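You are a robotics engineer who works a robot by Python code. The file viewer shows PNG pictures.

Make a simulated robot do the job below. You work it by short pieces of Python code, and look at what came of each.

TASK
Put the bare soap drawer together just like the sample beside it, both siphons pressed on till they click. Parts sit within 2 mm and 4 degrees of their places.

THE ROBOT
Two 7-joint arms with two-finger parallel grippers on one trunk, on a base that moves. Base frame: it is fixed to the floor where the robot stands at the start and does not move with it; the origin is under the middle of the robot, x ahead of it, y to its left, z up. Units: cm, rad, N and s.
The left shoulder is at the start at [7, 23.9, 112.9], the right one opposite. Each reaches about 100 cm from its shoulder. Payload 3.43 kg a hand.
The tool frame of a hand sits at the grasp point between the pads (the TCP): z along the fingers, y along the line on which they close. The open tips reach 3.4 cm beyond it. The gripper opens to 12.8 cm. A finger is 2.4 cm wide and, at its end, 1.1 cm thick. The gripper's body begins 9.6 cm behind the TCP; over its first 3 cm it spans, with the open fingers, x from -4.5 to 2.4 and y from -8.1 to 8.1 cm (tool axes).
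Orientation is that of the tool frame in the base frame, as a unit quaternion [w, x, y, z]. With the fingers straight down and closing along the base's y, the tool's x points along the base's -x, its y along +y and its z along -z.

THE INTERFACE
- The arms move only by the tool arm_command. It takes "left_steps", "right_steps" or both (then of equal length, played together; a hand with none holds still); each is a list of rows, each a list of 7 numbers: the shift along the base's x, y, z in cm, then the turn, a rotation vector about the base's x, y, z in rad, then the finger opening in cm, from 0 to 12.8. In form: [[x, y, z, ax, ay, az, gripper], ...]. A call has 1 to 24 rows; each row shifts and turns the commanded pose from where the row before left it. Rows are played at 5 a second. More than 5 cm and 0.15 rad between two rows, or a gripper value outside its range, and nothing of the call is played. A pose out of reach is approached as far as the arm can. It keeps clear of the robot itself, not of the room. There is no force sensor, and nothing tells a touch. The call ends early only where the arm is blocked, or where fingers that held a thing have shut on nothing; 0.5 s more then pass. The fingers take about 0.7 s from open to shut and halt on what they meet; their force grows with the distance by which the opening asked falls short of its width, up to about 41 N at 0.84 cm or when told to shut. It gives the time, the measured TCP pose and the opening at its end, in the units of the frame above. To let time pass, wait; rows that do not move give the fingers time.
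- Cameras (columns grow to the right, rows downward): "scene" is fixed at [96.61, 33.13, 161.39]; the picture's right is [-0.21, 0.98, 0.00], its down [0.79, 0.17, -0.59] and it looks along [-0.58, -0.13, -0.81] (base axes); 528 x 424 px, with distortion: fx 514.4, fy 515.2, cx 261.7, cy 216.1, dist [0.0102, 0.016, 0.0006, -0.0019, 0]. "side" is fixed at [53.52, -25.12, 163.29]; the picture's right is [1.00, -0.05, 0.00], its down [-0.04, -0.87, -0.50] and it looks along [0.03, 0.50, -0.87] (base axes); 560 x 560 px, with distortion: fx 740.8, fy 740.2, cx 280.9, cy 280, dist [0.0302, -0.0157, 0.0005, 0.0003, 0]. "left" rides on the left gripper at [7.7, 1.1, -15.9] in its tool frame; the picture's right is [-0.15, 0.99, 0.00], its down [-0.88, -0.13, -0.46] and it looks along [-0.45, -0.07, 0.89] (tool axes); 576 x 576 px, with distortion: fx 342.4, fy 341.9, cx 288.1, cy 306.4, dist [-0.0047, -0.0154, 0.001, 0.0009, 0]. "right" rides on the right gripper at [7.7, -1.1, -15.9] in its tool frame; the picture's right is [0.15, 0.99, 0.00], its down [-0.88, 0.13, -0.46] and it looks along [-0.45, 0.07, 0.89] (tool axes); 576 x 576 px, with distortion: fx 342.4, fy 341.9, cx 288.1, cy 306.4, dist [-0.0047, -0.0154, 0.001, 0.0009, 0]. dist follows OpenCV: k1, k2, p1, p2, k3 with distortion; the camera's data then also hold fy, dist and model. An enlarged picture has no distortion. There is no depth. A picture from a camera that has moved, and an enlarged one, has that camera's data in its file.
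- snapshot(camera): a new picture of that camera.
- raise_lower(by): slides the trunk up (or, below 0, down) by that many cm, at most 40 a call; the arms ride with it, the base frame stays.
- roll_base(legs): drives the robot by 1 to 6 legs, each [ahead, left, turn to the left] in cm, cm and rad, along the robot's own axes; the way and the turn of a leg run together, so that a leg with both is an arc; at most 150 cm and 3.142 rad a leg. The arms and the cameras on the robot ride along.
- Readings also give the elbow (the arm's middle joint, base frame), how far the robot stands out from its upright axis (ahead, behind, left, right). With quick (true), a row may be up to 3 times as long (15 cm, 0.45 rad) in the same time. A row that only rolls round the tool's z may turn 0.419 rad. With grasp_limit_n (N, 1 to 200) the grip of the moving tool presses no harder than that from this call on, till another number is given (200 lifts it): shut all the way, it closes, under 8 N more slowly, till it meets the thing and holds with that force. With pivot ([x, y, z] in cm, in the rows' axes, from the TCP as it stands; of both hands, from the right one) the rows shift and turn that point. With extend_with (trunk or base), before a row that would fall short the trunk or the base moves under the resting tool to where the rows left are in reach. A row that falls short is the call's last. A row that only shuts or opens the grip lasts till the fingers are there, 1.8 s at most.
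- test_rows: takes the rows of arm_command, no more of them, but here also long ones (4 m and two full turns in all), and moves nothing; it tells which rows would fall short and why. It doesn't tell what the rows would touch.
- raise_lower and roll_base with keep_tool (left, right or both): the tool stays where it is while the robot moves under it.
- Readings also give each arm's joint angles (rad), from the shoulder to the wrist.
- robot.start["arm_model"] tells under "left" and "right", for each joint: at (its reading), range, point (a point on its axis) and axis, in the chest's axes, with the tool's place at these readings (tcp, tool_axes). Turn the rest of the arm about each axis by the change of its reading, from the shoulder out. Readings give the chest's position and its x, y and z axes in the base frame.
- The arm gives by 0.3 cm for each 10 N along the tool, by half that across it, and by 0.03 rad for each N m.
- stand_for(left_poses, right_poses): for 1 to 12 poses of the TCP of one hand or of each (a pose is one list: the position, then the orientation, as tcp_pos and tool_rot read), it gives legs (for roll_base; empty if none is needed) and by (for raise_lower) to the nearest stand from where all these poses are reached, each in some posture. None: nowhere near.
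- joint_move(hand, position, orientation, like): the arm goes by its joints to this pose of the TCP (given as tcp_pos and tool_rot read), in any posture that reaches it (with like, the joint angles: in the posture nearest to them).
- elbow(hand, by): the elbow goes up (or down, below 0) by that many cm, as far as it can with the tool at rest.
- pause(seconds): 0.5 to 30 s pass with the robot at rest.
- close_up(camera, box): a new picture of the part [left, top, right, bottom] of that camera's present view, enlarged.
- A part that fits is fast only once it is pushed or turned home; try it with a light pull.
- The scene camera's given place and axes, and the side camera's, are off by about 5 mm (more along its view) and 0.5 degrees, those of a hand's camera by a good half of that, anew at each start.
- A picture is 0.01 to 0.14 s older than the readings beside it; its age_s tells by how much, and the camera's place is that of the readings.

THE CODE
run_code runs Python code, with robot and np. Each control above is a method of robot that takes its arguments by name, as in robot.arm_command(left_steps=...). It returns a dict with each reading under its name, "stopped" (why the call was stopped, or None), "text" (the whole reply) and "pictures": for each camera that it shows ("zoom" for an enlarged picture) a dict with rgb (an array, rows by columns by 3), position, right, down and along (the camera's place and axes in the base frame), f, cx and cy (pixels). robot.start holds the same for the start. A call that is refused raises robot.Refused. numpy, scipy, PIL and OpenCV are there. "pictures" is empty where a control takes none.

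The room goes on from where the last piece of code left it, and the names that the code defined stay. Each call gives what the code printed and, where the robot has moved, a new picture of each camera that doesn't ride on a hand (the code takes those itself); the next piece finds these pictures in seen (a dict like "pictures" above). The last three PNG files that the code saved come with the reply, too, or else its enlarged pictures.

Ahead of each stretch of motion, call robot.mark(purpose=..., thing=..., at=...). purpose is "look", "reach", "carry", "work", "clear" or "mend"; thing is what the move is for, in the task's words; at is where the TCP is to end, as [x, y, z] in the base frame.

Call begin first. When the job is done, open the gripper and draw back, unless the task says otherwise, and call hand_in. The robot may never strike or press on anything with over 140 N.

Request:
begin()

```text
The code runs in /workdir/runs/start0.
time: 0.0
left_tcp_pos: [55.64, 43.86, 104.83]
left_tool_rot: [0.0, -0.001, 1.0, -0.001]
left_opening: 12.79
left_joint angles: [1.559, 1.084, -1.11, 1.754, -1.491, 2.011, -2.454]
left_elbow: [29.65, 60.58, 114.09]
right_tcp_pos: [35.94, -3.99, 108.08]
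right_tool_rot: [-0.001, 0.0, 1.0, -0.001]
right_opening: 12.83
right_joint angles: [1.763, 0.309, -1.136, 2.255, -1.108, 1.82, -1.096]
right_elbow: [47.86, -34.1, 122.4]
trunk travel left (down, up): [-60.9, 33.1]
robot x, y, heading: [0.08, 0.38, 0.003]
stands out: [61.4, 29.9, 68.8, 42.0]
chest position: [0.43, 0.13, 112.99]
chest axes: [[1.0, 0.0, -0.0038], [0.0, 1.0, -0.0015], [0.0038, 0.0015, 1.0]]
at 0 s; pictures: scene, side
```

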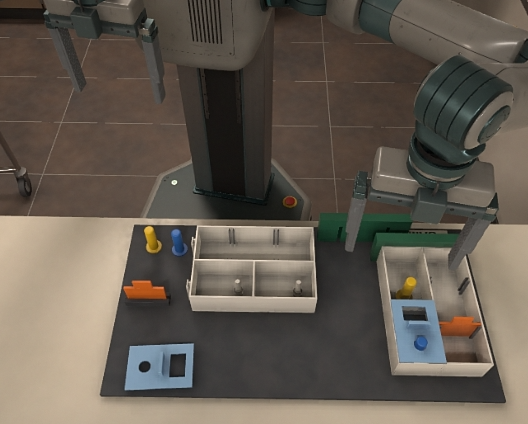

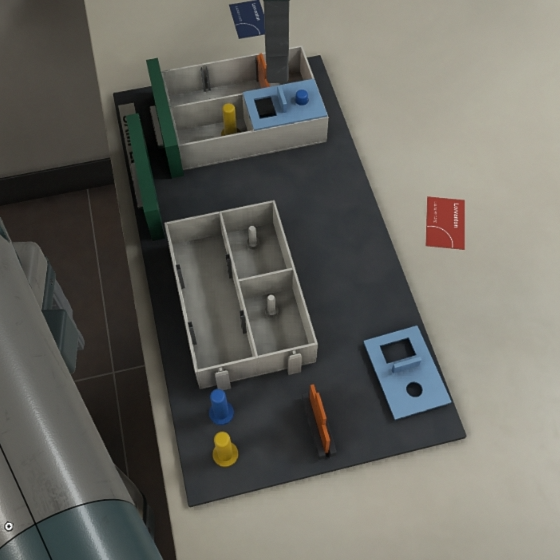

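```python
from PIL import Image
import cv2
print(robot.start.keys())
print(robot.start['text'])
def save(p,name):
    Image.fromarray(np.asarray(p['rgb']).astype(np.uint8)).save(name)
Z={}
def cu(cam,box,name):
    r=robot.close_up(camera=cam,box=box); p=r['pictures']['zoom']; Z[name]=p; save(p,name+'.png'); return p
p=cu('scene',[360,210,520,390],'a')
print({k:(v if k!='rgb' else v.shape) for k,v in p.items()})
cu('scene',[170,195,330,335],'b')
cu('side',[130,20,340,200],'c')
print(robot.start['arm_model'])
```

```text
dict_keys(['stopped', 'text', 'time', 'left_tcp_pos', 'left_tool_rot', 'left_opening', 'left_joint angles', 'left_elbow', 'right_tcp_pos', 'right_tool_rot', 'right_opening', 'right_joint angles', 'right_elbow', 'trunk travel left (down, up)', 'robot x, y, heading', 'stands out', 'chest position', 'chest axes', 'pictures', 'arm_model'])
time: 0.0
left_tcp_pos: [55.64, 43.86, 104.83]
left_tool_rot: [0.0, -0.001, 1.0, -0.001]
left_opening: 12.79
left_joint angles: [1.559, 1.084, -1.11, 1.754, -1.491, 2.011, -2.454]
left_elbow: [29.65, 60.58, 114.09]
right_tcp_pos: [35.94, -3.99, 108.08]
right_tool_rot: [-0.001, 0.0, 1.0, -0.001]
right_opening: 12.83
right_joint angles: [1.763, 0.309, -1.136, 2.255, -1.108, 1.82, -1.096]
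right_elbow: [47.86, -34.1, 122.4]
trunk travel left (down, up): [-60.9, 33.1]
robot x, y, heading: [0.08, 0.38, 0.003]
stands out: [61.4, 29.9, 68.8, 42.0]
chest position: [0.43, 0.13, 112.99]
chest axes: [[1.0, 0.0, -0.0038], [0.0, 1.0, -0.0015], [0.0038, 0.0015, 1.0]]
{'position': array([ 96.61,  33.13, 161.39]), 'right': array([-0.2124,  0.9772,  0.    ]), 'down': array([ 0.7886,  0.1714, -0.5905]), 'along': array([-0.5771, -0.1254, -0.807 ]), 'f': 1217.9, 'cx': -110.6, 'cy': 14.5, 'age_s': 0.088, 'rgb': (425, 528, 3)}
{'left': {'at': [1.55875, 1.0835, -1.11073, 1.75406, -1.49138, 2.01132, -2.45481], 'range': [[-1.15192, 2.96706], [-0.40143, 2.56563], [-2.56563, 2.56563], [0.03491, 2.51327], [-2.86234, 2.86234], [-2.00713, 2.00713], [-3.00197, 3.00197]], 'point': [[6.57, 16.16, 0.09], [6.57, 23.78, 0.1], [12.59, 35.13, 0.06], [29.23, 60.26, 1.41], [38.71, 56.66, 6.29], [54.66, 43.52, 16.13], [54.69, 43.53, 10.63]], 'axis': [[0.0, -1.0, -0.0015], [0.0083, -0.0015, 1.0], [-0.4682, -0.8836, 0.0026], [0.3848, -0.2065, -0.8996], [-0.6968, 0.5742, -0.4299], [0.6339, 0.7734, 0.0054], [-0.0064, -0.0017, 1.0]], 'slides': [False, False, False, False, False, False, False], 'tcp': [54.81, 43.56, -7.47], 'tool_axes': [[-1.0, -0.0002, -0.0064], [-0.0002, 1.0, 0.0017], [0.0064, 0.0017, -1.0]]}, 'right': {'at': [1.76226, 0.3084, -1.13638, 2.25531, -1.10846, 1.82038, -1.09554], 'range': [[-1.15192, 2.96706], [-0.40143, 2.56563], [-2.56563, 2.56563], [0.03491, 2.51327], [-2.86234, 2.86234], [-2.00713, 2.00713], [-3.00197, 3.00197]], 'point': [[6.57, -16.5, 0.04], [6.57, -24.11, 0.03], [18.59, -28.02, 2.39], [47.23, -34.31, 9.45], [45.19, -24.02, 13.52], [35.01, -4.31, 19.15], [35.05, -4.3, 13.65]], 'axis': [[0.0, -1.0, -0.0015], [0.1939, 0.0015, -0.981], [0.9347, -0.3039, 0.1843], [-0.3013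, -0.4022, 0.8646], [-0.4449, 0.8612, 0.2457], [-0.8892, -0.4574, -0.0067], [0.0066, 0.0019, -1.0]], 'slides': [False, False, False, False, False, False, False], 'tcp': [35.17, -4.26, -4.45], 'tool_axes': [[-1.0, 0.0002, -0.0066], [0.0002, 1.0, 0.0019], [0.0066, 0.0019, -1.0]]}}
at 0 s; pictures: a.png, b.png, c.png
```

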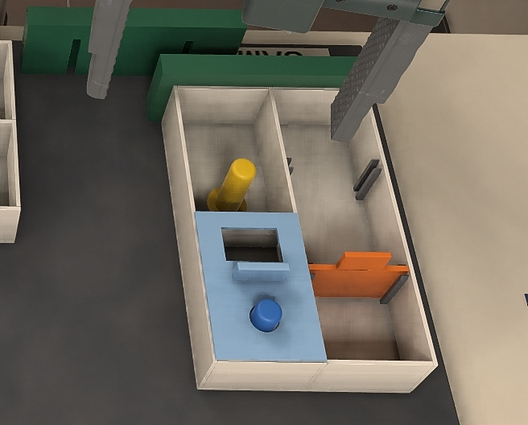

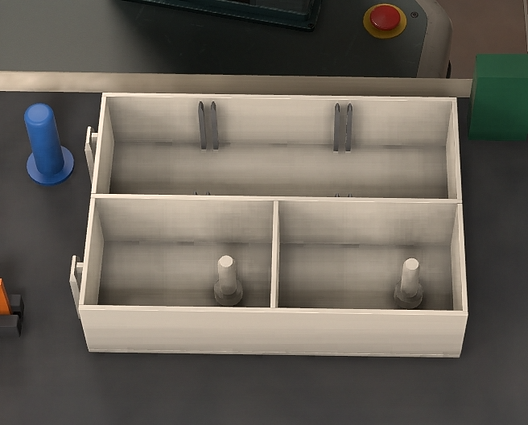

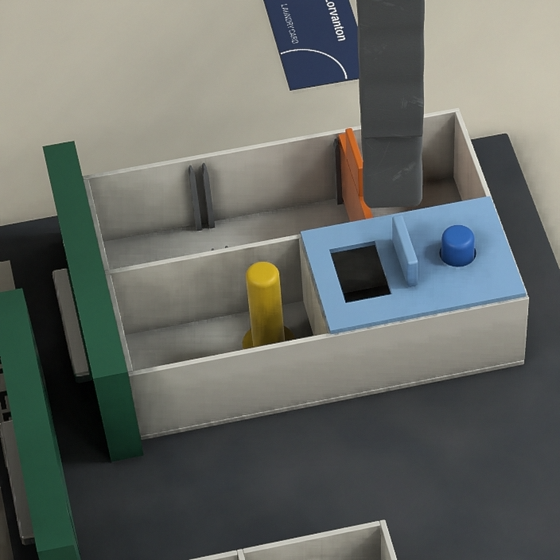

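```python
cu('side',[95,85,205,255],'a')
cu('scene',[305,195,475,275],'b')
cu('side',[180,330,360,480],'c')
```

```text
at 0 s; pictures: a.png, b.png, c.png
```

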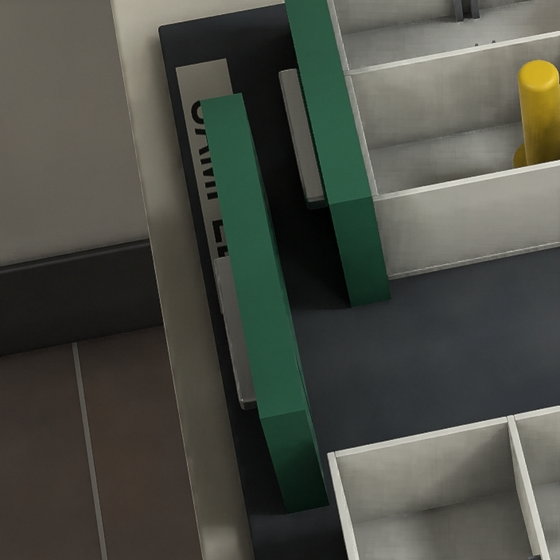

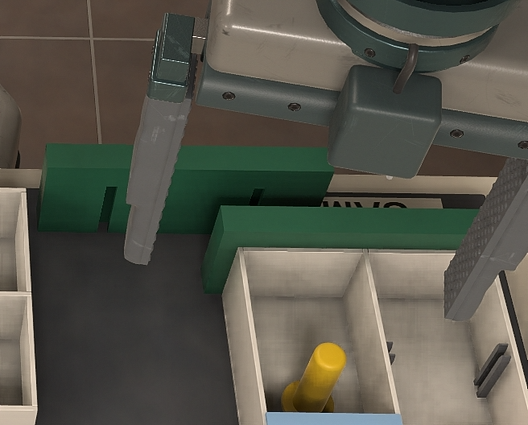

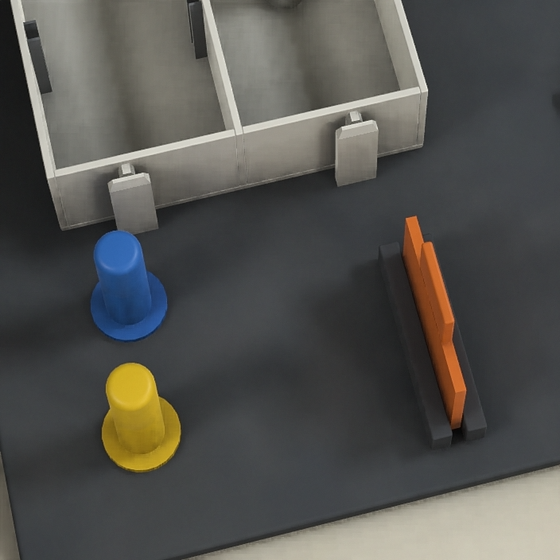

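```python
S={}
def snap(cam,name):
    r=robot.snapshot(camera=cam); p=r['pictures'][cam]; S[name]=p; save(p,name+'.png'); return p
p=snap('left','l0'); print({k:(v if k!='rgb' else v.shape) for k,v in p.items()})
p=snap('right','r0'); print({k:(v if k!='rgb' else v.shape) for k,v in p.items()})
cu('side',[350,310,470,430],'c')
for k,p in robot.start['pictures'].items(): print(k,{k:(v if k!='rgb' else v.shape) for k,v in p.items()})
```

```text
{'position': array([ 47.97,  45.09, 120.67]), 'right': array([ 0.1467,  0.9892, -0.0016]), 'down': array([ 0.8809, -0.13  ,  0.4551]), 'along': array([ 0.45  , -0.0682, -0.8905]), 'f': 342.4, 'cx': 288.1, 'cy': 306.4, 'fy': 341.9, 'dist': array([-0.0047, -0.0154,  0.001 ,  0.0009,  0.    ]), 'model': 'radial', 'age_s': 0.092, 'rgb': (576, 576, 3)}
{'position': array([ 28.41,  -5.05, 124.07]), 'right': array([-0.148 ,  0.9889, -0.002 ]), 'down': array([0.8807, 0.1327, 0.4546]), 'along': array([ 0.4498,  0.0655, -0.8906]), 'f': 342.4, 'cx': 288.1, 'cy': 306.4, 'fy': 341.9, 'dist': array([-0.0047, -0.0154,  0.001 ,  0.0009,  0.    ]), 'model': 'radial', 'age_s': 0.077, 'rgb': (576, 576, 3)}
scene {'position': array([ 96.61,  33.13, 161.39]), 'right': array([-0.2124,  0.9772,  0.    ]), 'down': array([ 0.7886,  0.1714, -0.5905]), 'along': array([-0.5771, -0.1254, -0.807 ]), 'f': 514.4, 'cx': 261.7, 'cy': 216.1, 'fy': 515.2, 'dist': array([ 0.0102,  0.016 ,  0.0006, -0.0019,  0.    ]), 'model': 'radial', 'age_s': 0.088, 'rgb': (424, 528, 3)}
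right {'position': array([ 28.41,  -5.05, 124.07]), 'right': array([-0.148 ,  0.9889, -0.002 ]), 'down': array([0.8807, 0.1327, 0.4546]), 'along': array([ 0.4498,  0.0655, -0.8906]), 'f': 342.4, 'cx': 288.1, 'cy': 306.4, 'fy': 341.9, 'dist': array([-0.0047, -0.0154,  0.001 ,  0.0009,  0.    ]), 'model': 'radial', 'age_s': 0.077, 'rgb': (576, 576, 3)}
left {'position': array([ 47.97,  45.09, 120.67]), 'right': array([ 0.1467,  0.9892, -0.0016]), 'down': array([ 0.8809, -0.13  ,  0.4551]), 'along': array([ 0.45  , -0.0682, -0.8905]), 'f': 342.4, 'cx': 288.1, 'cy': 306.4, 'fy': 341.9, 'dist': array([-0.0047, -0.0154,  0.001 ,  0.0009,  0.    ]), 'model': 'radial', 'age_s': 0.092, 'rgb': (576, 576, 3)}
side {'position': array([ 53.52, -25.12, 163.29]), 'right': array([ 0.9987, -0.0517,  0.    ]), 'down': array([-0.0448, -0.8656, -0.4987]), 'along': array([ 0.0258,  0.4981, -0.8667]), 'f': 740.8, 'cx': 280.9, 'cy': 280.0, 'fy': 740.2, 'dist': array([ 0.0302, -0.0157,  0.0005,  0.0003,  0.    ]), 'model': 'radial', 'age_s': 0.081, 'rgb': (560, 560, 3)}
at 0 s; pictures: l0.png, r0.png, c.png
```

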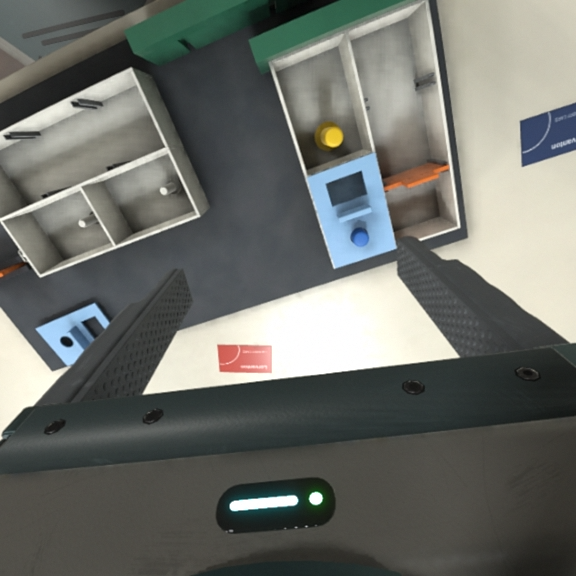

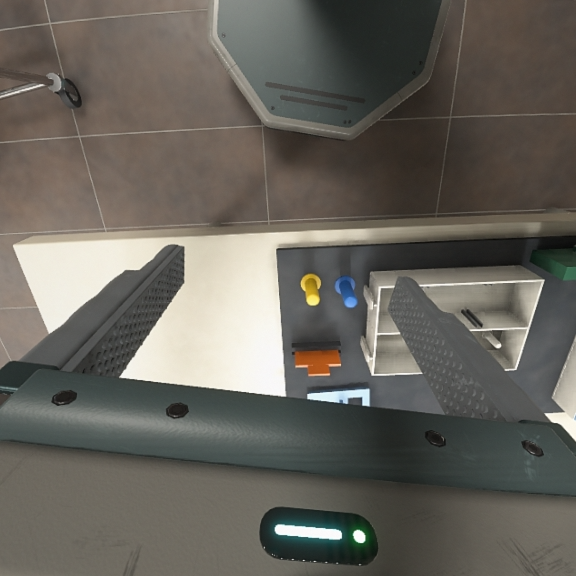

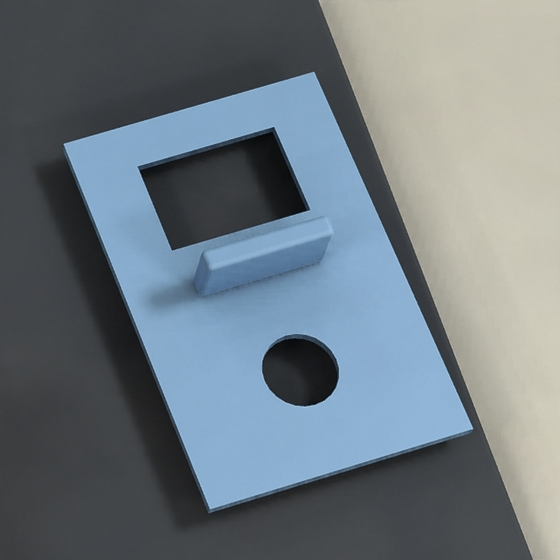

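```python
cu('left',[290,110,470,290],'a')
cu('left',[240,0,440,200],'b')
cu('left',[110,0,300,190],'c')
```

```text
at 0 s; pictures: a.png, b.png, c.png
```

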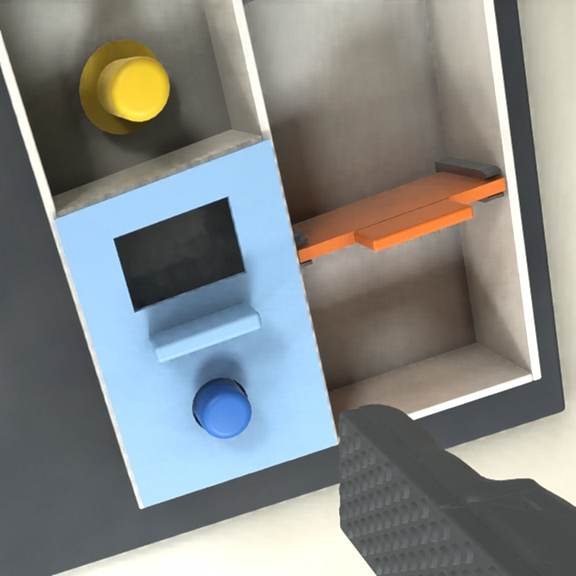

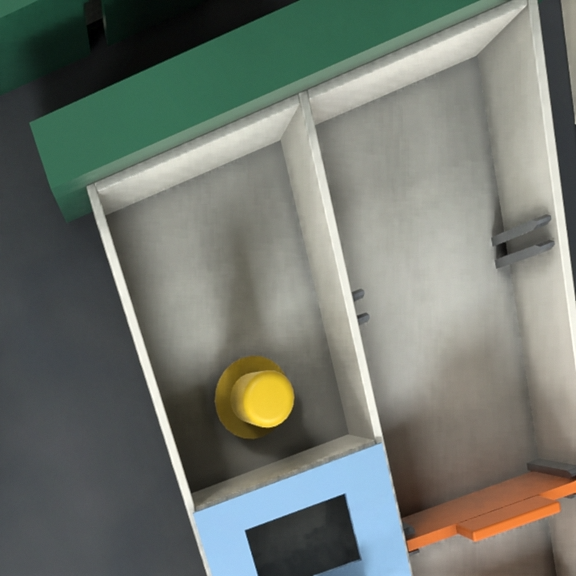

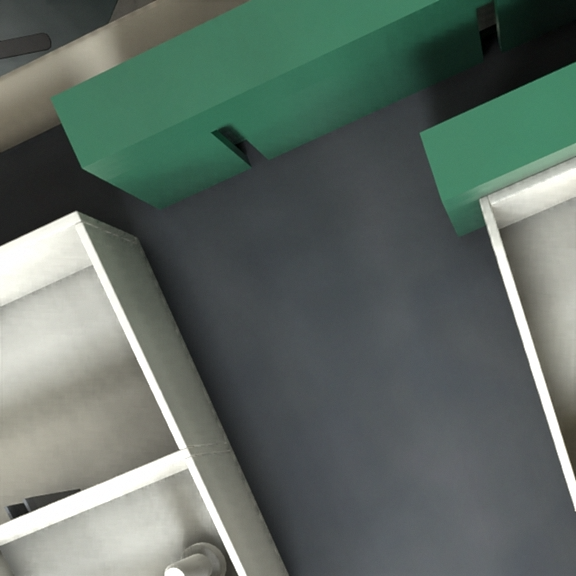

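```python
cu('left',[0,60,220,280],'a')
cu('right',[285,260,405,380],'b')
cu('scene',[110,215,210,315],'c')
```

```text
at 0 s; pictures: a.png, b.png, c.png
```

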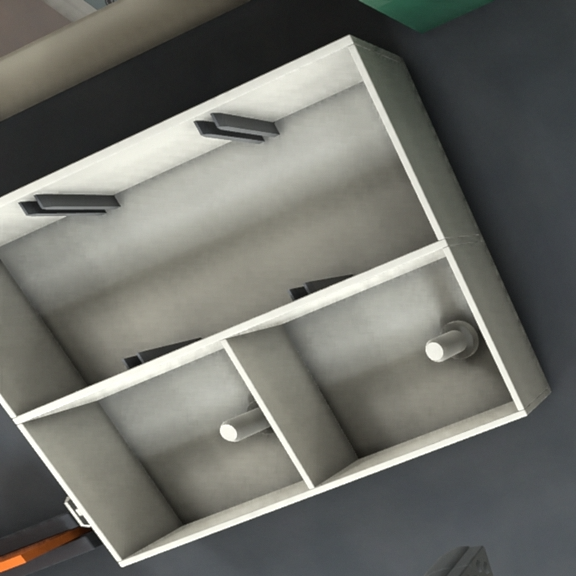

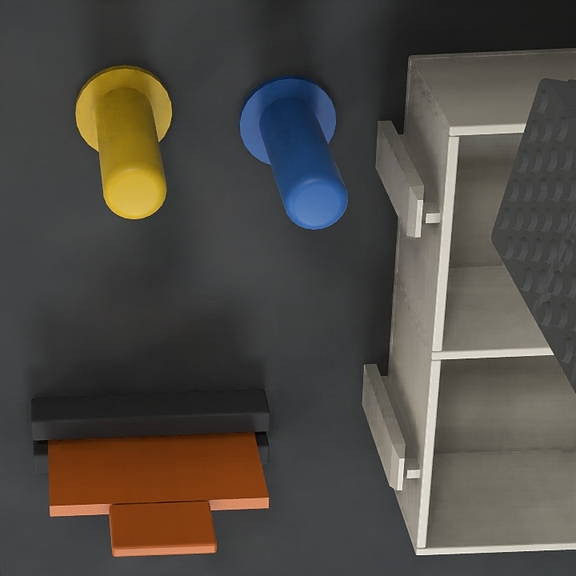

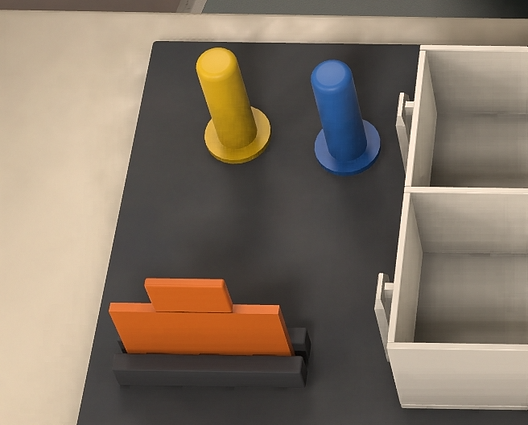

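```python
from scipy.spatial.transform import Rotation as Rot
from scipy.optimize import least_squares
np.set_printoptions(precision=3,suppress=True,linewidth=150)
def Rof(p): return np.array([p['right'],p['down'],p['along']]).T
def ray(p,u,v):
    if 'dist' in p and p['dist'] is not None:
        K=np.array([[p['f'],0,p['cx']],[0,p.get('fy',p['f']),p['cy']],[0,0,1]])
        xy=cv2.undistortPoints(np.array([[[u,v]]],float),K,np.array(p['dist'],float))[0,0]
    else: xy=[(u-p['cx'])/p['f'],(v-p['cy'])/p['f']]
    d=Rof(p)@np.array([xy[0],xy[1],1]); return np.array(p['position'],float),d/np.linalg.norm(d)
def tri(obs):
    A=np.zeros((3,3));b=np.zeros(3);rs=[ray(*o) for o in obs]
    for o,d in rs:
        M=np.eye(3)-np.outer(d,d);A+=M;b+=M@o
    x=np.linalg.solve(A,b)
    return x,[round(float(np.linalg.norm(np.cross(x-o,d))),2) for o,d in rs]
def onz(p,u,v,z):
    o,d=ray(p,u,v); return o+d*(z-o[2])/d[2]
P0=robot.start['pictures']
for n,a,b in [('mat00',(134,225),(189,505)),('mat10',(100,395),(465,436)),('mat11',(505,402),(320,56)),('dr rear right',(317,297),(274,201)),('dr rear left',(313,227),(165,221)),('dr front right',(190,295),(316,343)),('dr front left',(197,225),(196,371))]:
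    print(n,tri([(P0['scene'],*a),(P0['side'],*b)]))
def mosaic(cam,box,name,zoom=5):
    # stitch enlarged tiles into one undistorted picture
    W,H={'scene':(528,424),'side':(560,560)}.get(cam,(576,576))
    tw,th=W/zoom,H/zoom
    l,t,r,b=box
    nx=int(np.ceil(max(r-l-tw,0)/(tw*0.88)))+1; ny=int(np.ceil(max(b-t-th,0)/(th*0.88)))+1
    tiles=[]
    for y in np.linspace(t,max(b-th,t),ny):
        for x in np.linspace(l,max(r-tw,l),nx):
            x=min(x,W-tw); y=min(y,H-th)
            tiles.append(robot.close_up(camera=cam,box=[int(round(x)),int(round(y)),int(round(x+tw)),int(round(y+th))])['pictures']['zoom'])
    F=np.mean([q['f'] for q in tiles])
    xs=[];ys=[]
    for q in tiles:
        h,w=q['rgb'].shape[:2]
        xs+=[-q['cx']/q['f'],(w-1-q['cx'])/q['f']];ys+=[-q['cy']/q['f'],(h-1-q['cy'])/q['f']]
    cx=-min(xs)*F;cy=-min(ys)*F;Wm=int((max(xs)-min(xs))*F)+1;Hm=int((max(ys)-min(ys))*F)+1
    acc=np.zeros((Hm,Wm,3),np.float32);ws=np.zeros((Hm,Wm),np.float32)
    for q in tiles:
        h,w=q['rgb'].shape[:2];s=F/q['f']
        M=np.array([[s,0,cx-s*q['cx']],[0,s,cy-s*q['cy']]])
        wy=np.minimum(np.arange(h),h-1-np.arange(h))[:,None];wx=np.minimum(np.arange(w),w-1-np.arange(w))[None,:]
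        wt=np.minimum(np.minimum(wx,wy),20).astype(np.float32)
        wt=cv2.warpAffine(wt,M,(Wm,Hm))
        acc+=cv2.warpAffine(q['rgb'].astype(np.float32),M,(Wm,Hm),flags=cv2.INTER_CUBIC,borderMode=cv2.BORDER_REPLICATE)*wt[...,None];ws+=wt
    p={k:np.array(tiles[0][k]) for k in ['position','right','down','along']}
    p.update(f=F,cx=cx,cy=cy,cam=cam,rgb=np.clip(acc/np.maximum(ws,1e-6)[...,None],0,255).astype(np.uint8))
    Z[name]=p; print(name,len(tiles),p['rgb'].shape); return p
import time
t=time.time()
p=mosaic('side',[150,190,340,400],'sd0');save(p,'a.png')
p=mosaic('scene',[170,215,330,325],'sc0');save(p,'b.png')
print(time.time()-t, robot.snapshot(camera='side').keys())
```

```text
mat00 (array([44.005, -4.529, 77.09 ]), [0.11, 0.11])
mat10 (array([76.836,  1.975, 76.896]), [0.17, 0.17])
mat11 (array([64.386, 65.63 , 77.608]), [0.2, 0.2])
dr rear right (array([55.39 , 33.524, 82.937]), [0.32, 0.32])
dr rear left (array([41.143, 30.755, 83.081]), [0.11, 0.11])
dr front right (array([59.457, 12.405, 82.831]), [0.26, 0.26])
dr front left (array([45.22 ,  9.478, 82.879]), [0.19, 0.19])
sd0 4 (1050, 949, 3)
sc0 4 (549, 797, 3)
6.080282926559448 dict_keys(['stopped', 'text', 'taken', 'pictures'])
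at 0 s; pictures: a.png, b.png
```

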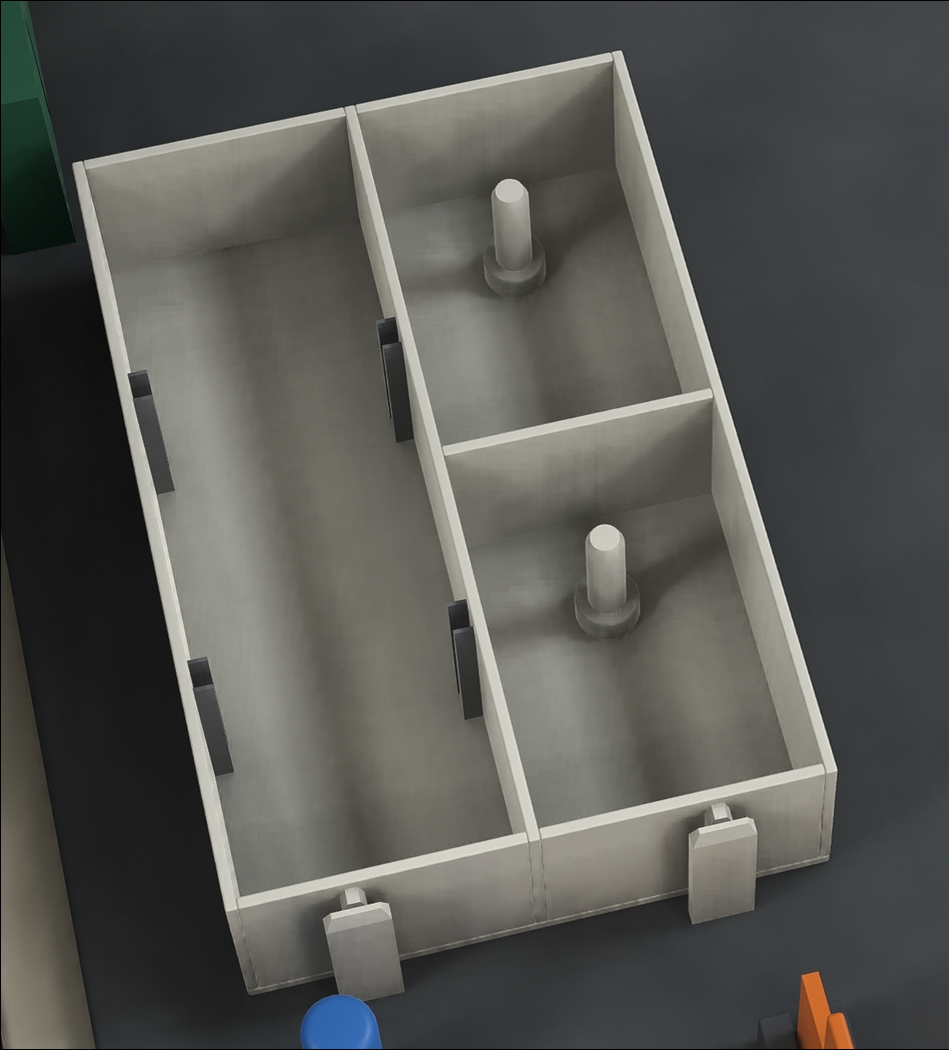

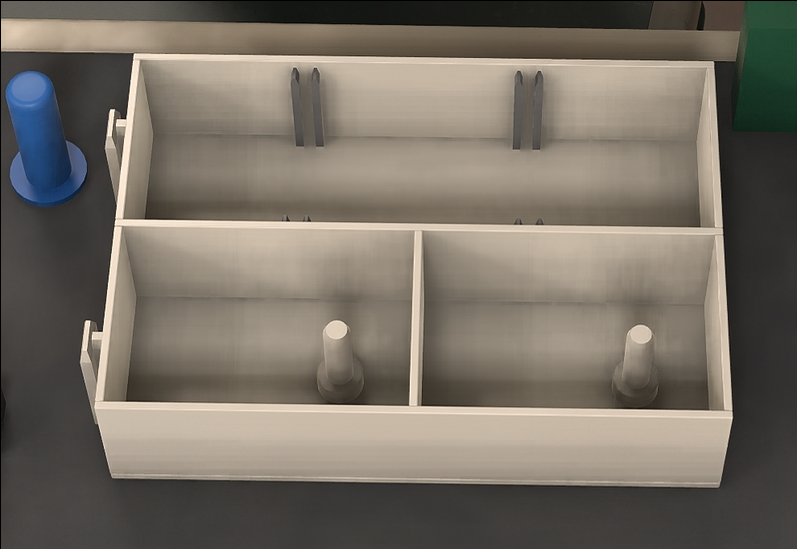

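```python
p=mosaic('side',[180,315,475,515],'sd1',zoom=4);save(p,'a.png')
p=mosaic('scene',[92,215,210,405],'sc1');save(p,'b.png')
p=mosaic('right',[268,235,576,410],'r1',zoom=4);save(p,'c.png')
```

```text
sd1 6 (799, 1180, 3)
sc1 6 (947, 588, 3)
r1 6 (707, 1233, 3)
at 0 s; pictures: a.png, b.png, c.png
```

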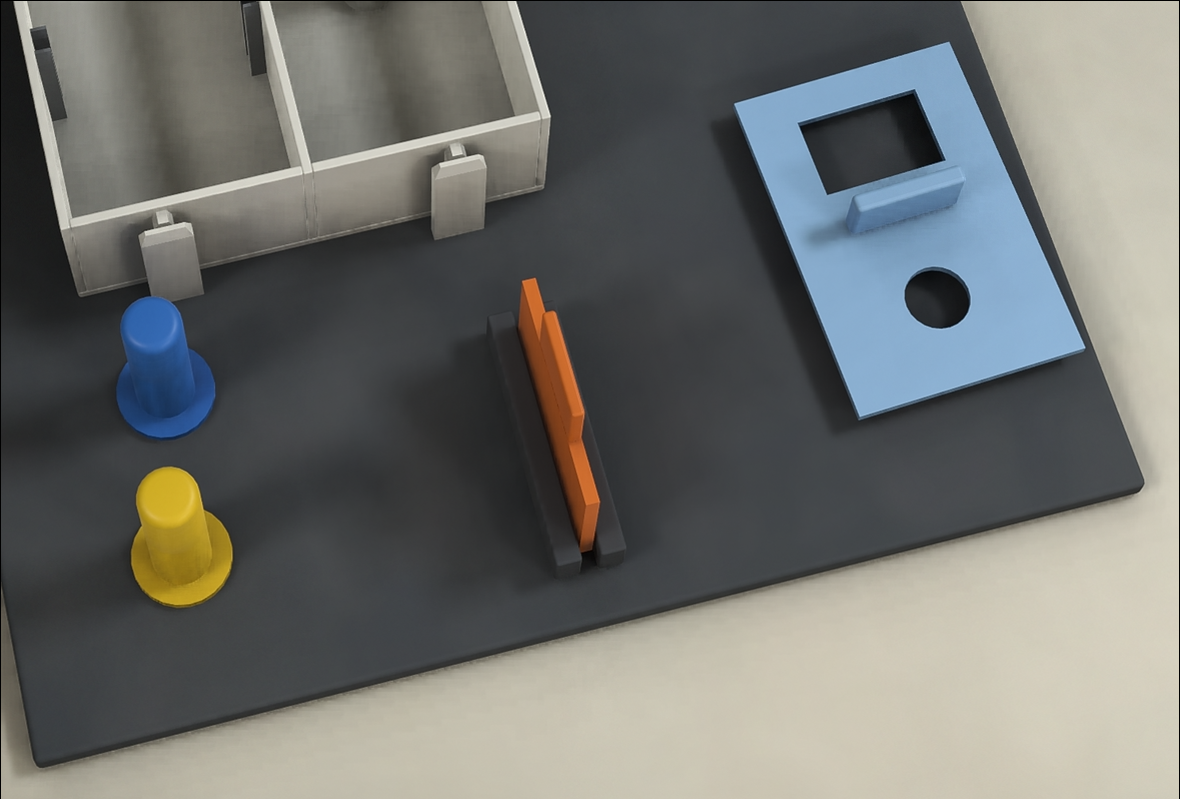

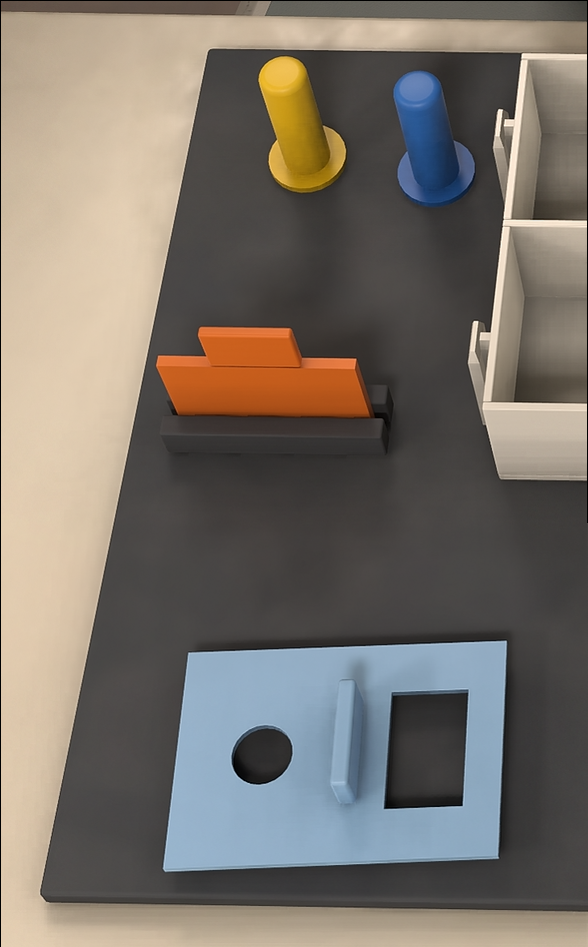

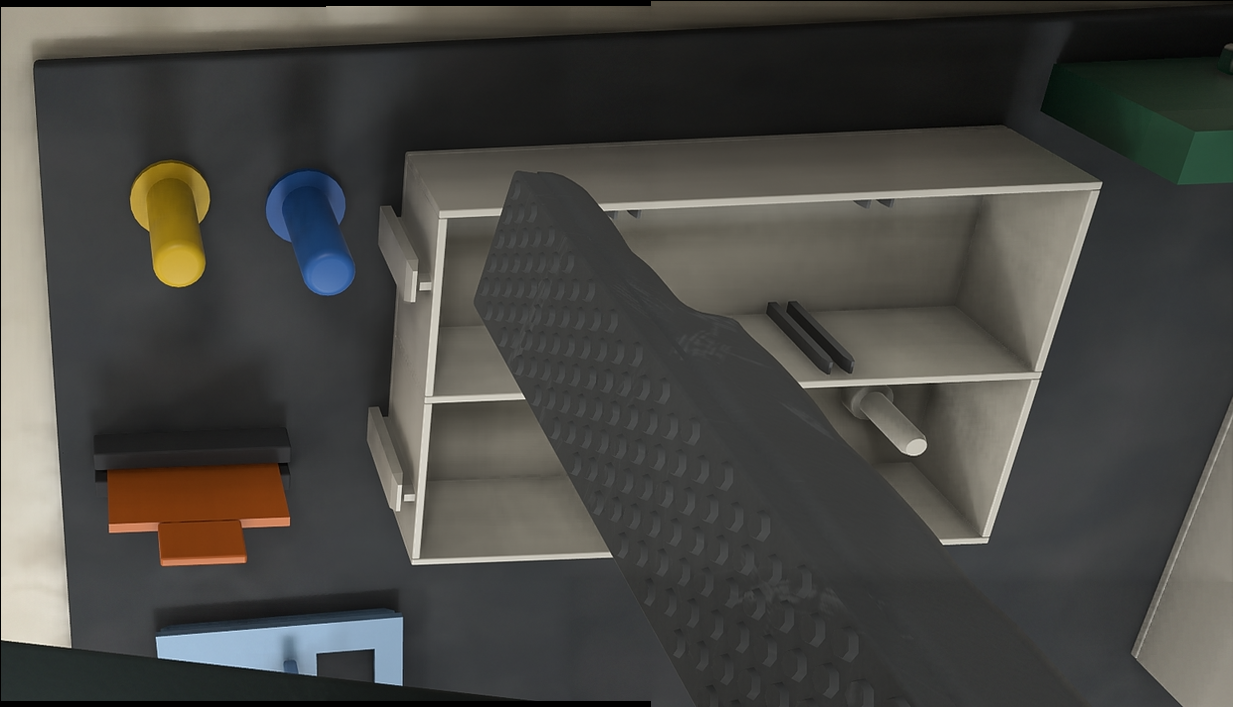

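```python
p=mosaic('side',[105,35,340,250],'sd2',zoom=5);save(p,'a.png')
p=mosaic('scene',[305,205,515,410],'sc2');save(p,'b.png')
p=mosaic('left',[0,0,280,380],'l1',zoom=3);save(p,'c.png')
```

```text
sd2 9 (1074, 1175, 3)
sc2 9 (1021, 1045, 3)
l1 6 (1155, 864, 3)
at 0 s; pictures: a.png, b.png, c.png
```

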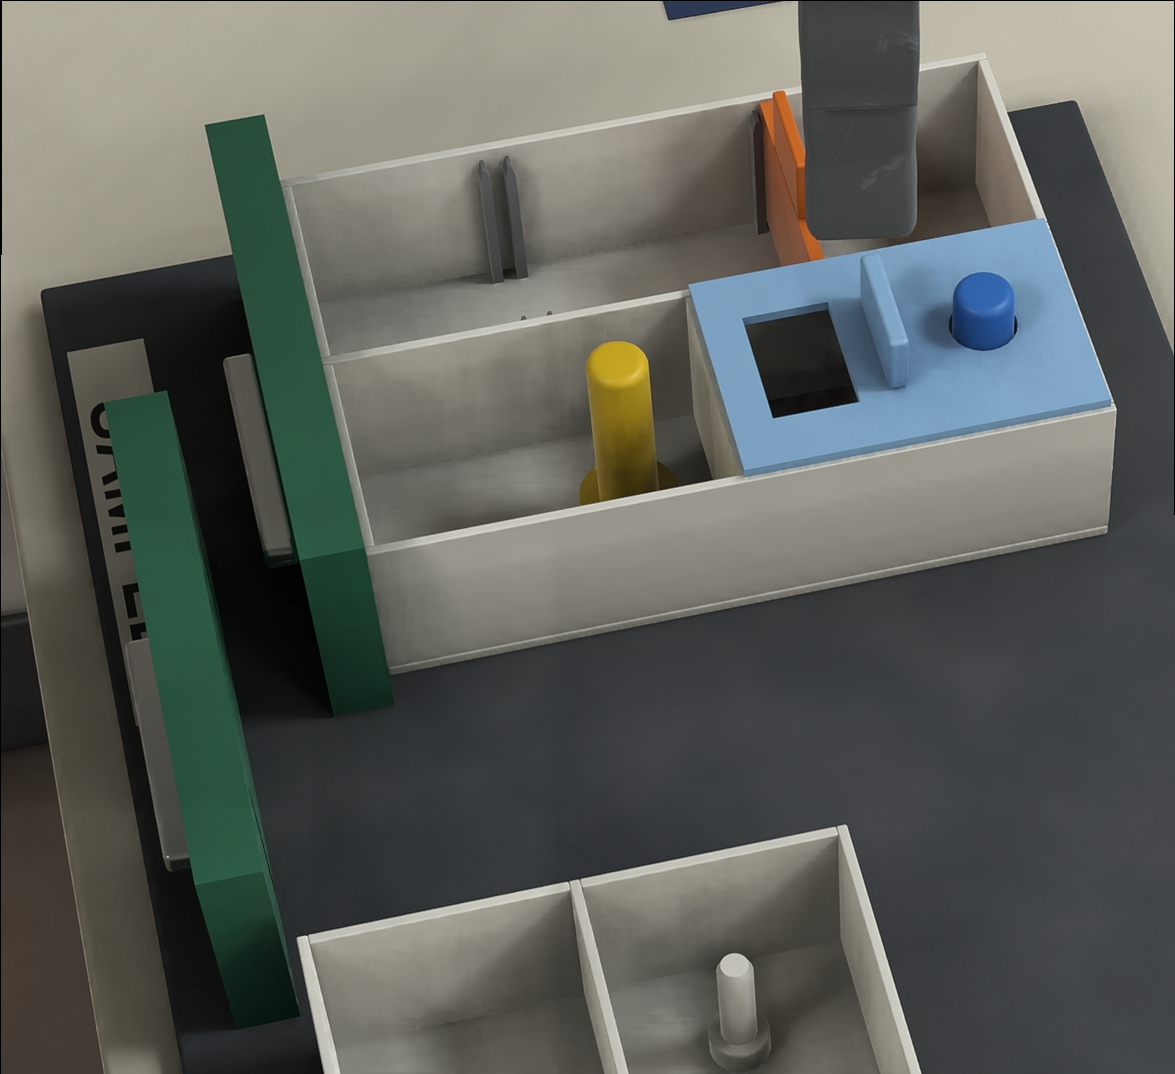

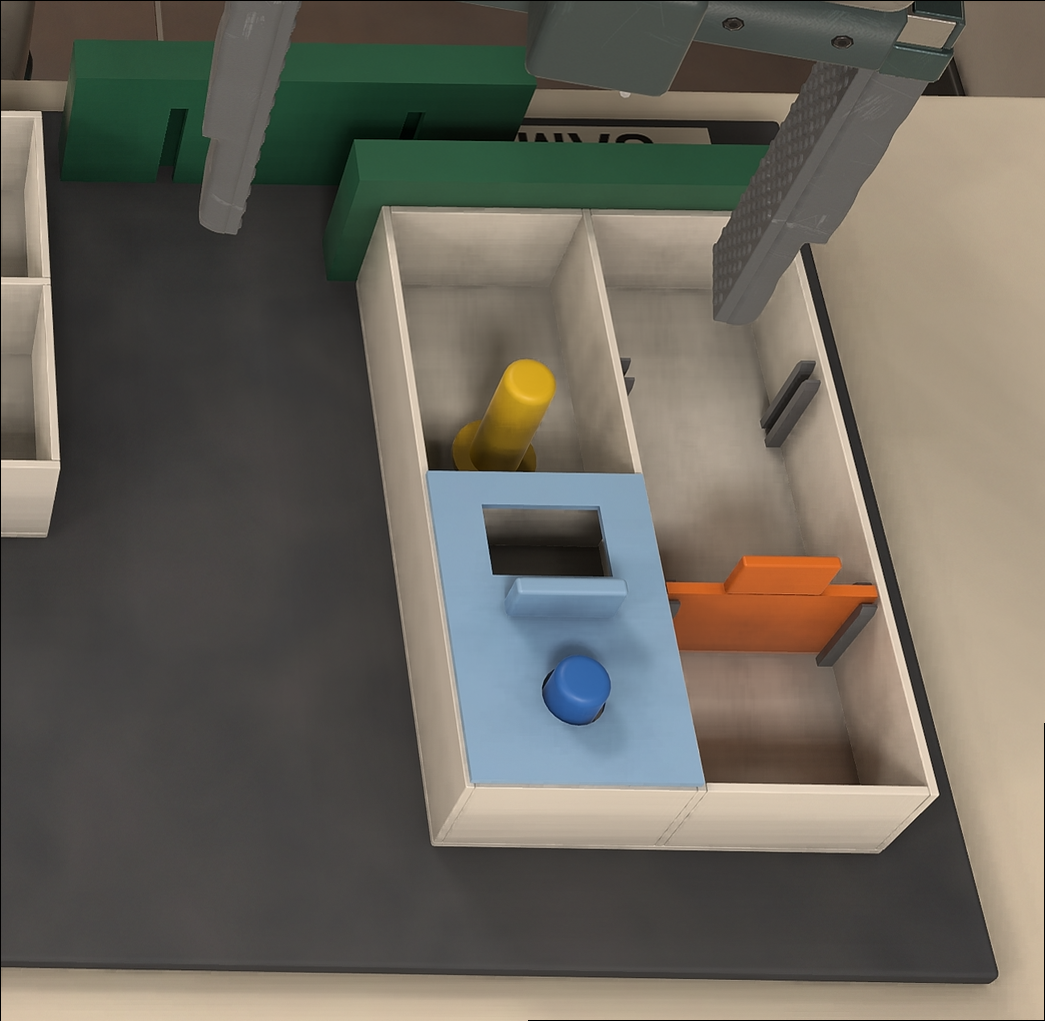

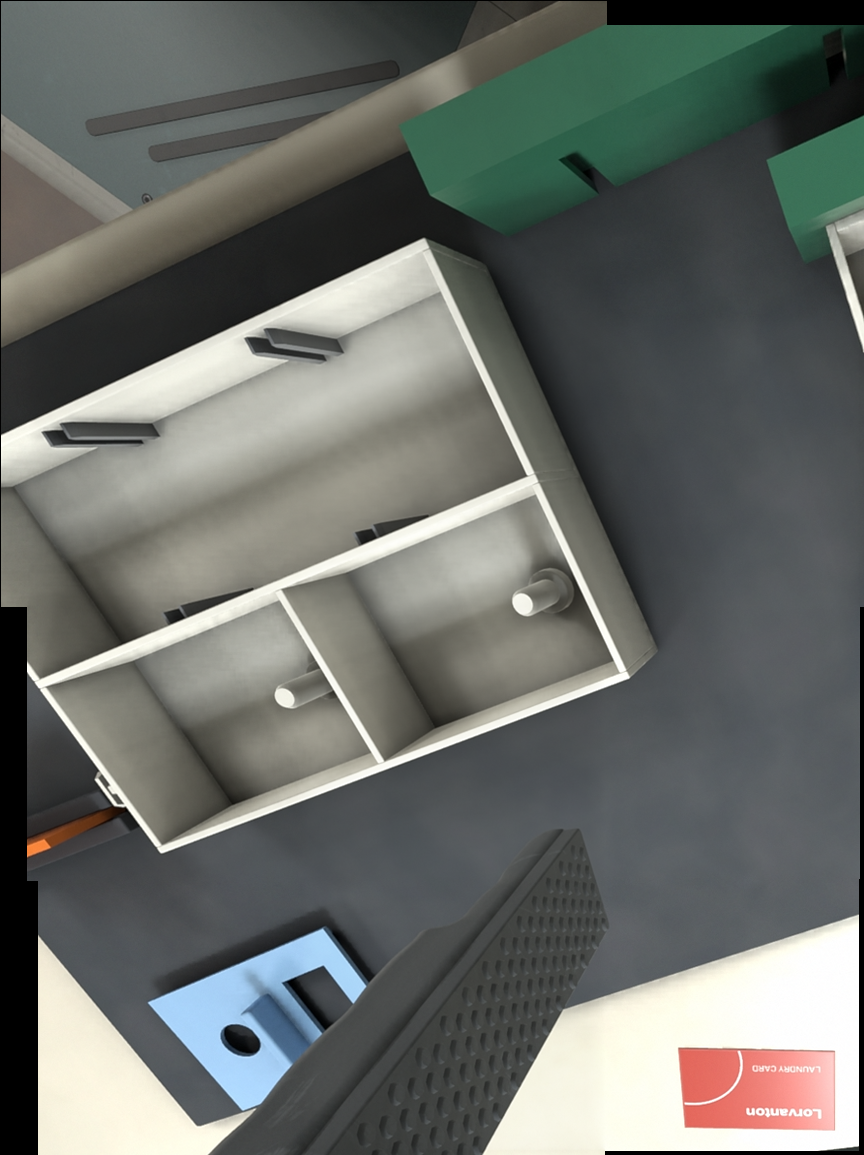

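```python
lib='''
import numpy as np, cv2
from scipy.spatial.transform import Rotation as Rot
from scipy.optimize import least_squares
from scipy.ndimage import map_coordinates, gaussian_filter
PAR={};PRI={};OBS=[];EOBS=[]
def par(n,v,s):
    PAR[n]=np.atleast_1d(np.array(v,float));PRI[n]=(PAR[n].copy(),np.ones_like(PAR[n])*np.array(s,float))
def rv(v): return cv2.Rodrigues(np.array(v,float))[0]
def Rz(a): return np.array([[np.cos(a),-np.sin(a),0],[np.sin(a),np.cos(a),0],[0,0,1]])
def camp(p,Q=None):
    Q=Q or PAR
    R=np.array([p['right'],p['down'],p['along']]).T;c=Q['cam_'+p['cam']]
    pos=p['position']+R@c[:3];R=R@rv(c[3:])
    if p.get('pose') and p['pose'] in Q:
        c=Q[p['pose']];D=rv(c[3:]);pos=p['tcp']+D@(pos-p['tcp'])+c[:3];R=D@R
    return pos,R
def proj(p,X,Q=None,cp=None):
    pos,R=cp or camp(p,Q);Y=(np.atleast_2d(X)-pos)@R
    return np.stack([p['f']*Y[:,0]/Y[:,2]+p['cx'],p['f']*Y[:,1]/Y[:,2]+p['cy']],1)
def cray(p,u,v):
    pos,R=camp(p);d=R@np.array([(u-p['cx'])/p['f'],(v-p['cy'])/p['f'],1]);return pos,d/np.linalg.norm(d)
def ctri(obs):
    A=np.zeros((3,3));b=np.zeros(3);rs=[cray(Z[n],u,v) for n,u,v in obs]
    for o,d in rs:
        M=np.eye(3)-np.outer(d,d);A+=M;b+=M@o
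    x=np.linalg.solve(A,b)
    return x,[round(float(np.linalg.norm(np.cross(x-o,d))),2) for o,d in rs]
def conz(n,u,v,z):
    o,d=cray(Z[n],u,v); return o+d*(z-o[2])/d[2]
def cplane(n,u,v,p0,nn):
    o,d=cray(Z[n],u,v); return o+d*((p0-o)@nn)/(d@nn)
def solve(keys=None,obs=None,eobs=None,show=True,thr=2.5):
    keys=keys or list(PAR); obs=OBS if obs is None else obs; eobs=EOBS if eobs is None else eobs
    idx={};i=0
    for k in keys: idx[k]=slice(i,i+len(PAR[k]));i+=len(PAR[k])
    x0=np.concatenate([PAR[k] for k in keys]);m=np.concatenate([PRI[k][0] for k in keys]);s=np.concatenate([PRI[k][1] for k in keys])
    names=set([o[0] for o in obs]+[o[0] for o in eobs])
    def res(x):
        Q=dict(PAR);Q.update({k:x[idx[k]] for k in keys})
        cps={n:camp(Z[n],Q) for n in names}
        r=[(proj(Z[n],f(Q),cp=cps[n])[0]-uv)/sg for n,f,uv,sg,lab in obs]
        for n,f,uv,nr,sg,lab in eobs:
            e=np.sum((proj(Z[n],f(Q,cps[n][0]),cp=cps[n])-uv)*nr,1)
            r.append(np.sign(e)*np.sqrt(2*(np.sqrt(1+e*e)-1))/sg)
        return np.concatenate(r+[(x-m)/s])
    so=least_squares(res,x0,x_scale=np.minimum(s,1),method='lm')
    C=np.linalg.pinv(so.jac.T@so.jac);sd=np.sqrt(np.diag(C))
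    for k in keys: PAR[k]=so.x[idx[k]].copy()
    for k in (keys if show is True else (show or [])): print(k,np.array2string(PAR[k],precision=4),'+-',sd[idx[k]])
    r=so.fun
    for i,o in enumerate(obs):
        if np.linalg.norm(r[2*i:2*i+2])>thr: print('  big',o[0],o[4],r[2*i:2*i+2]*o[3])
    j=2*len(obs)
    for o in eobs:
        e=r[j:j+len(o[2])]*o[4];j+=len(o[2])
        if np.sqrt(np.mean(e**2))>1.0: print('  edge',o[0],o[5],round(e.mean(),2),round(e.std(),2))
    print('rms',np.sqrt(np.mean(r**2)))
def ob(f,lab,sg=1.2,**kw):
    for n,uv in kw.items(): OBS.append((n,f,np.array(uv,float),sg,lab))
def body(Q,n,loc):
    c=Q[n];loc=np.array(loc,float)
    if len(c)==3: return loc@Rz(c[2]).T+np.array([c[0],c[1],Q['mat'][0]])
    return loc@(rv([c[4],c[5],0])@Rz(c[3])).T+c[:3]
'''
exec(lib)
for c in ['scene','side']: par('cam_'+c,np.zeros(6),[.4,.4,.7,.007,.007,.007])
for c in ['left','right']: par('cam_'+c,np.zeros(6),[.2,.2,.35,.004,.004,.004])
par('mat',77.3,3)
par('dr',[52.3,11,0.2],[5,5,1]);par('sa',[40,50,0.2-np.pi/2],[5,5,1])
par('dd',[7.3,21.6,5.6],3) # half width, length, height
par('peg',[3.6,8,19,4.5],3)
par('fr',[35,41,0.2-np.pi/2],[5,5,1]);par('fd',[8.8,2,7.5],3)
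par('lid',[71,8,0.25+np.pi],[5,5,1]);par('ld',[3.6,5.4,1.0],3)
par('sy',[48,0,0],[5,5,.001]);par('sb',[48,5,0],[5,5,.001]);par('sh',[6.2,6.2],3)
def dc(n,sa,b,h): return lambda Q: body(Q,n,[sa*Q['dd'][0],b*Q['dd'][1],h*Q['dd'][2]])
ob(dc('dr',-1,0,1),'FL',sd0=(226,910),sc0=(134,54),r1=(439,211))
ob(dc('dr',1,0,1),'FR',sd0=(837,770),sc0=(95,408),r1=(412,564),l1=(161,853))
ob(dc('dr',1,1,1),'RR',sd0=(622,51),sc0=(733,417),r1=(989,543),l1=(628,679))
ob(dc('dr',-1,1,1),'RL',sd0=(73,163),sc0=(714,62),r1=(1102,183),l1=(426,238))
ob(dc('dr',-1,0,0),'FLb',sd0=(248,994),r1=(406,152))
ob(dc('dr',1,0,0),'FRb',sd0=(829,859),sc0=(111,478))
ob(dc('dr',1,1,0),'RRb',sc0=(720,487),l1=(657,650))
ob(dc('dr',-1,1,0),'RLb',r1=(1005,126),l1=(487,264))
def pg(n,i): return lambda Q: body(Q,n,[Q['peg'][0],Q['peg'][1+i],Q['peg'][3]])
ob(pg('dr',0),'pegF',sd0=(604.5,538),sc0=(336.5,329),l1=(285,697))
ob(pg('dr',1),'pegR',sd0=(510,191),sc0=(641,334),l1=(522,603),r1=(917,447))
ob(lambda Q:body(Q,'sy',[0,0,Q['sh'][0]]),'sy',sg=2,sd1=(167,492),sc1=(282,73),r1=(179,267))
ob(lambda Q:body(Q,'sb',[0,0,Q['sh'][1]]),'sb',sg=2,sd1=(151,321),sc1=(417,87),r1=(329,274))
def lc(n,a,b): return lambda Q: body(Q,n,[a*Q['ld'][0],b*Q['ld'][1],Q['ld'][2]])
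ob(lc('lid',1,-1),'lA',sd1=(734,103),sc1=(507,641),r1=(403,617),l1=(326,928))
ob(lc('lid',-1,-1),'lB',sd1=(949,42),sc1=(499,856))
ob(lc('lid',-1,1),'lC',sd1=(1085,348),sc1=(164,869))
ob(lc('lid',1,1),'lD',sd1=(859,415),sc1=(188,653),r1=(156,636),l1=(149,1002))
def fc(n,a,b,h): return lambda Q: body(Q,n,[a*Q['fd'][0],-b*Q['fd'][1],h*Q['fd'][2]])
ob(fc('fr',1,1,1),'fNL',sd2=(195,883),sc2=(74,40),l1=(400,125),r1=(1195,132))
ob(fc('fr',1,0,1),'fNR',sd2=(263,873),sc2=(72,79),l1=(431,196),r1=(1178,184))
ob(fc('fr',-1,1,1),'fFL',sd2=(104,402))
ob(fc('fr',-1,0,1),'fFR',sd2=(167,391),sc2=(536,85))
ob(fc('fr',1,1,0),'fNLb',sd2=(235,1029),r1=(1057,64))
ob(fc('fr',1,0,0),'fNRb',sd2=(299,1016),sc2=(61,180),l1=(508,237),r1=(1041,109))
ob(dc('sa',1,1,1),'sRR',sd2=(1117,407),sc2=(466,787))
ob(dc('sa',-1,1,1),'sRL',sd2=(986,54),sc2=(939,795))
ob(dc('sa',1,0,1),'sFR',sd2=(366,554),sc2=(384,207))
ob(dc('sa',-1,0,1),'sFL',sd2=(282,180))
ob(dc('sa',1,1,0),'sRRb',sd2=(1107,532),sc2=(432,845))
ob(dc('sa',-1,1,0),'sRLb',sc2=(879,853))
ob(dc('sa',1,0,0),'sFRb',sd2=(390,674))
solve()
p=mosaic('left',[240,0,480,290],'l2',zoom=4);save(p,'a.png')
p=mosaic('left',[380,225,576,400],'lf',zoom=4);save(p,'b.png')
p=mosaic('right',[0,235,200,400],'rf',zoom=4);save(p,'c.png')
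```

```text
cam_scene [-0.0002  0.1455 -0.1819  0.0016  0.0019  0.0005] +- [0.241 0.256 0.333 0.002 0.002 0.002]
cam_side [ 0.0018 -0.0494  0.1183 -0.0011 -0.0069 -0.0017] +- [0.215 0.201 0.321 0.001 0.002 0.002]
cam_left [-0.0794  0.196  -0.0458  0.0015  0.0001 -0.004 ] +- [0.176 0.156 0.212 0.002 0.002 0.002]
cam_right [ 0.0986 -0.2025 -0.0139 -0.0004 -0.0018 -0.0002] +- [0.165 0.163 0.217 0.002 0.002 0.002]
mat [76.7004] +- [0.296]
dr [51.9451 10.9768  0.1963] +- [0.165 0.148 0.002]
sa [40.4496 51.3268 -1.3756] +- [0.183 0.211 0.003]
dd [ 7.4605 21.9273  5.4029] +- [0.035 0.1   0.036]
peg [ 3.6476  8.1098 18.9478  4.314 ] +- [0.024 0.045 0.089 0.043]
fr [37.954  40.546  -1.3764] +- [0.174 0.178 0.003]
fd [8.6005 1.7901 6.9047] +- [0.042 0.02  0.044]
lid [70.3565 10.3445  3.3927] +- [0.202 0.159 0.003]
ld [3.6663 5.4215 0.897 ] +- [0.022 0.028 0.047]
sy [47.7378  1.187   0.    ] +- [0.167 0.167 0.001]
sb [47.2833  6.2861  0.    ] +- [0.166 0.158 0.001]
sh [5.9757 5.9259] +- [0.101 0.099]
  big sc2 fNR [ 3.635 -0.796]
rms 0.5503436199096723
l2 6 (1168, 973, 3)
lf 4 (703, 785, 3)
rf 4 (664, 800, 3)
at 0 s; pictures: a.png, b.png, c.png
```

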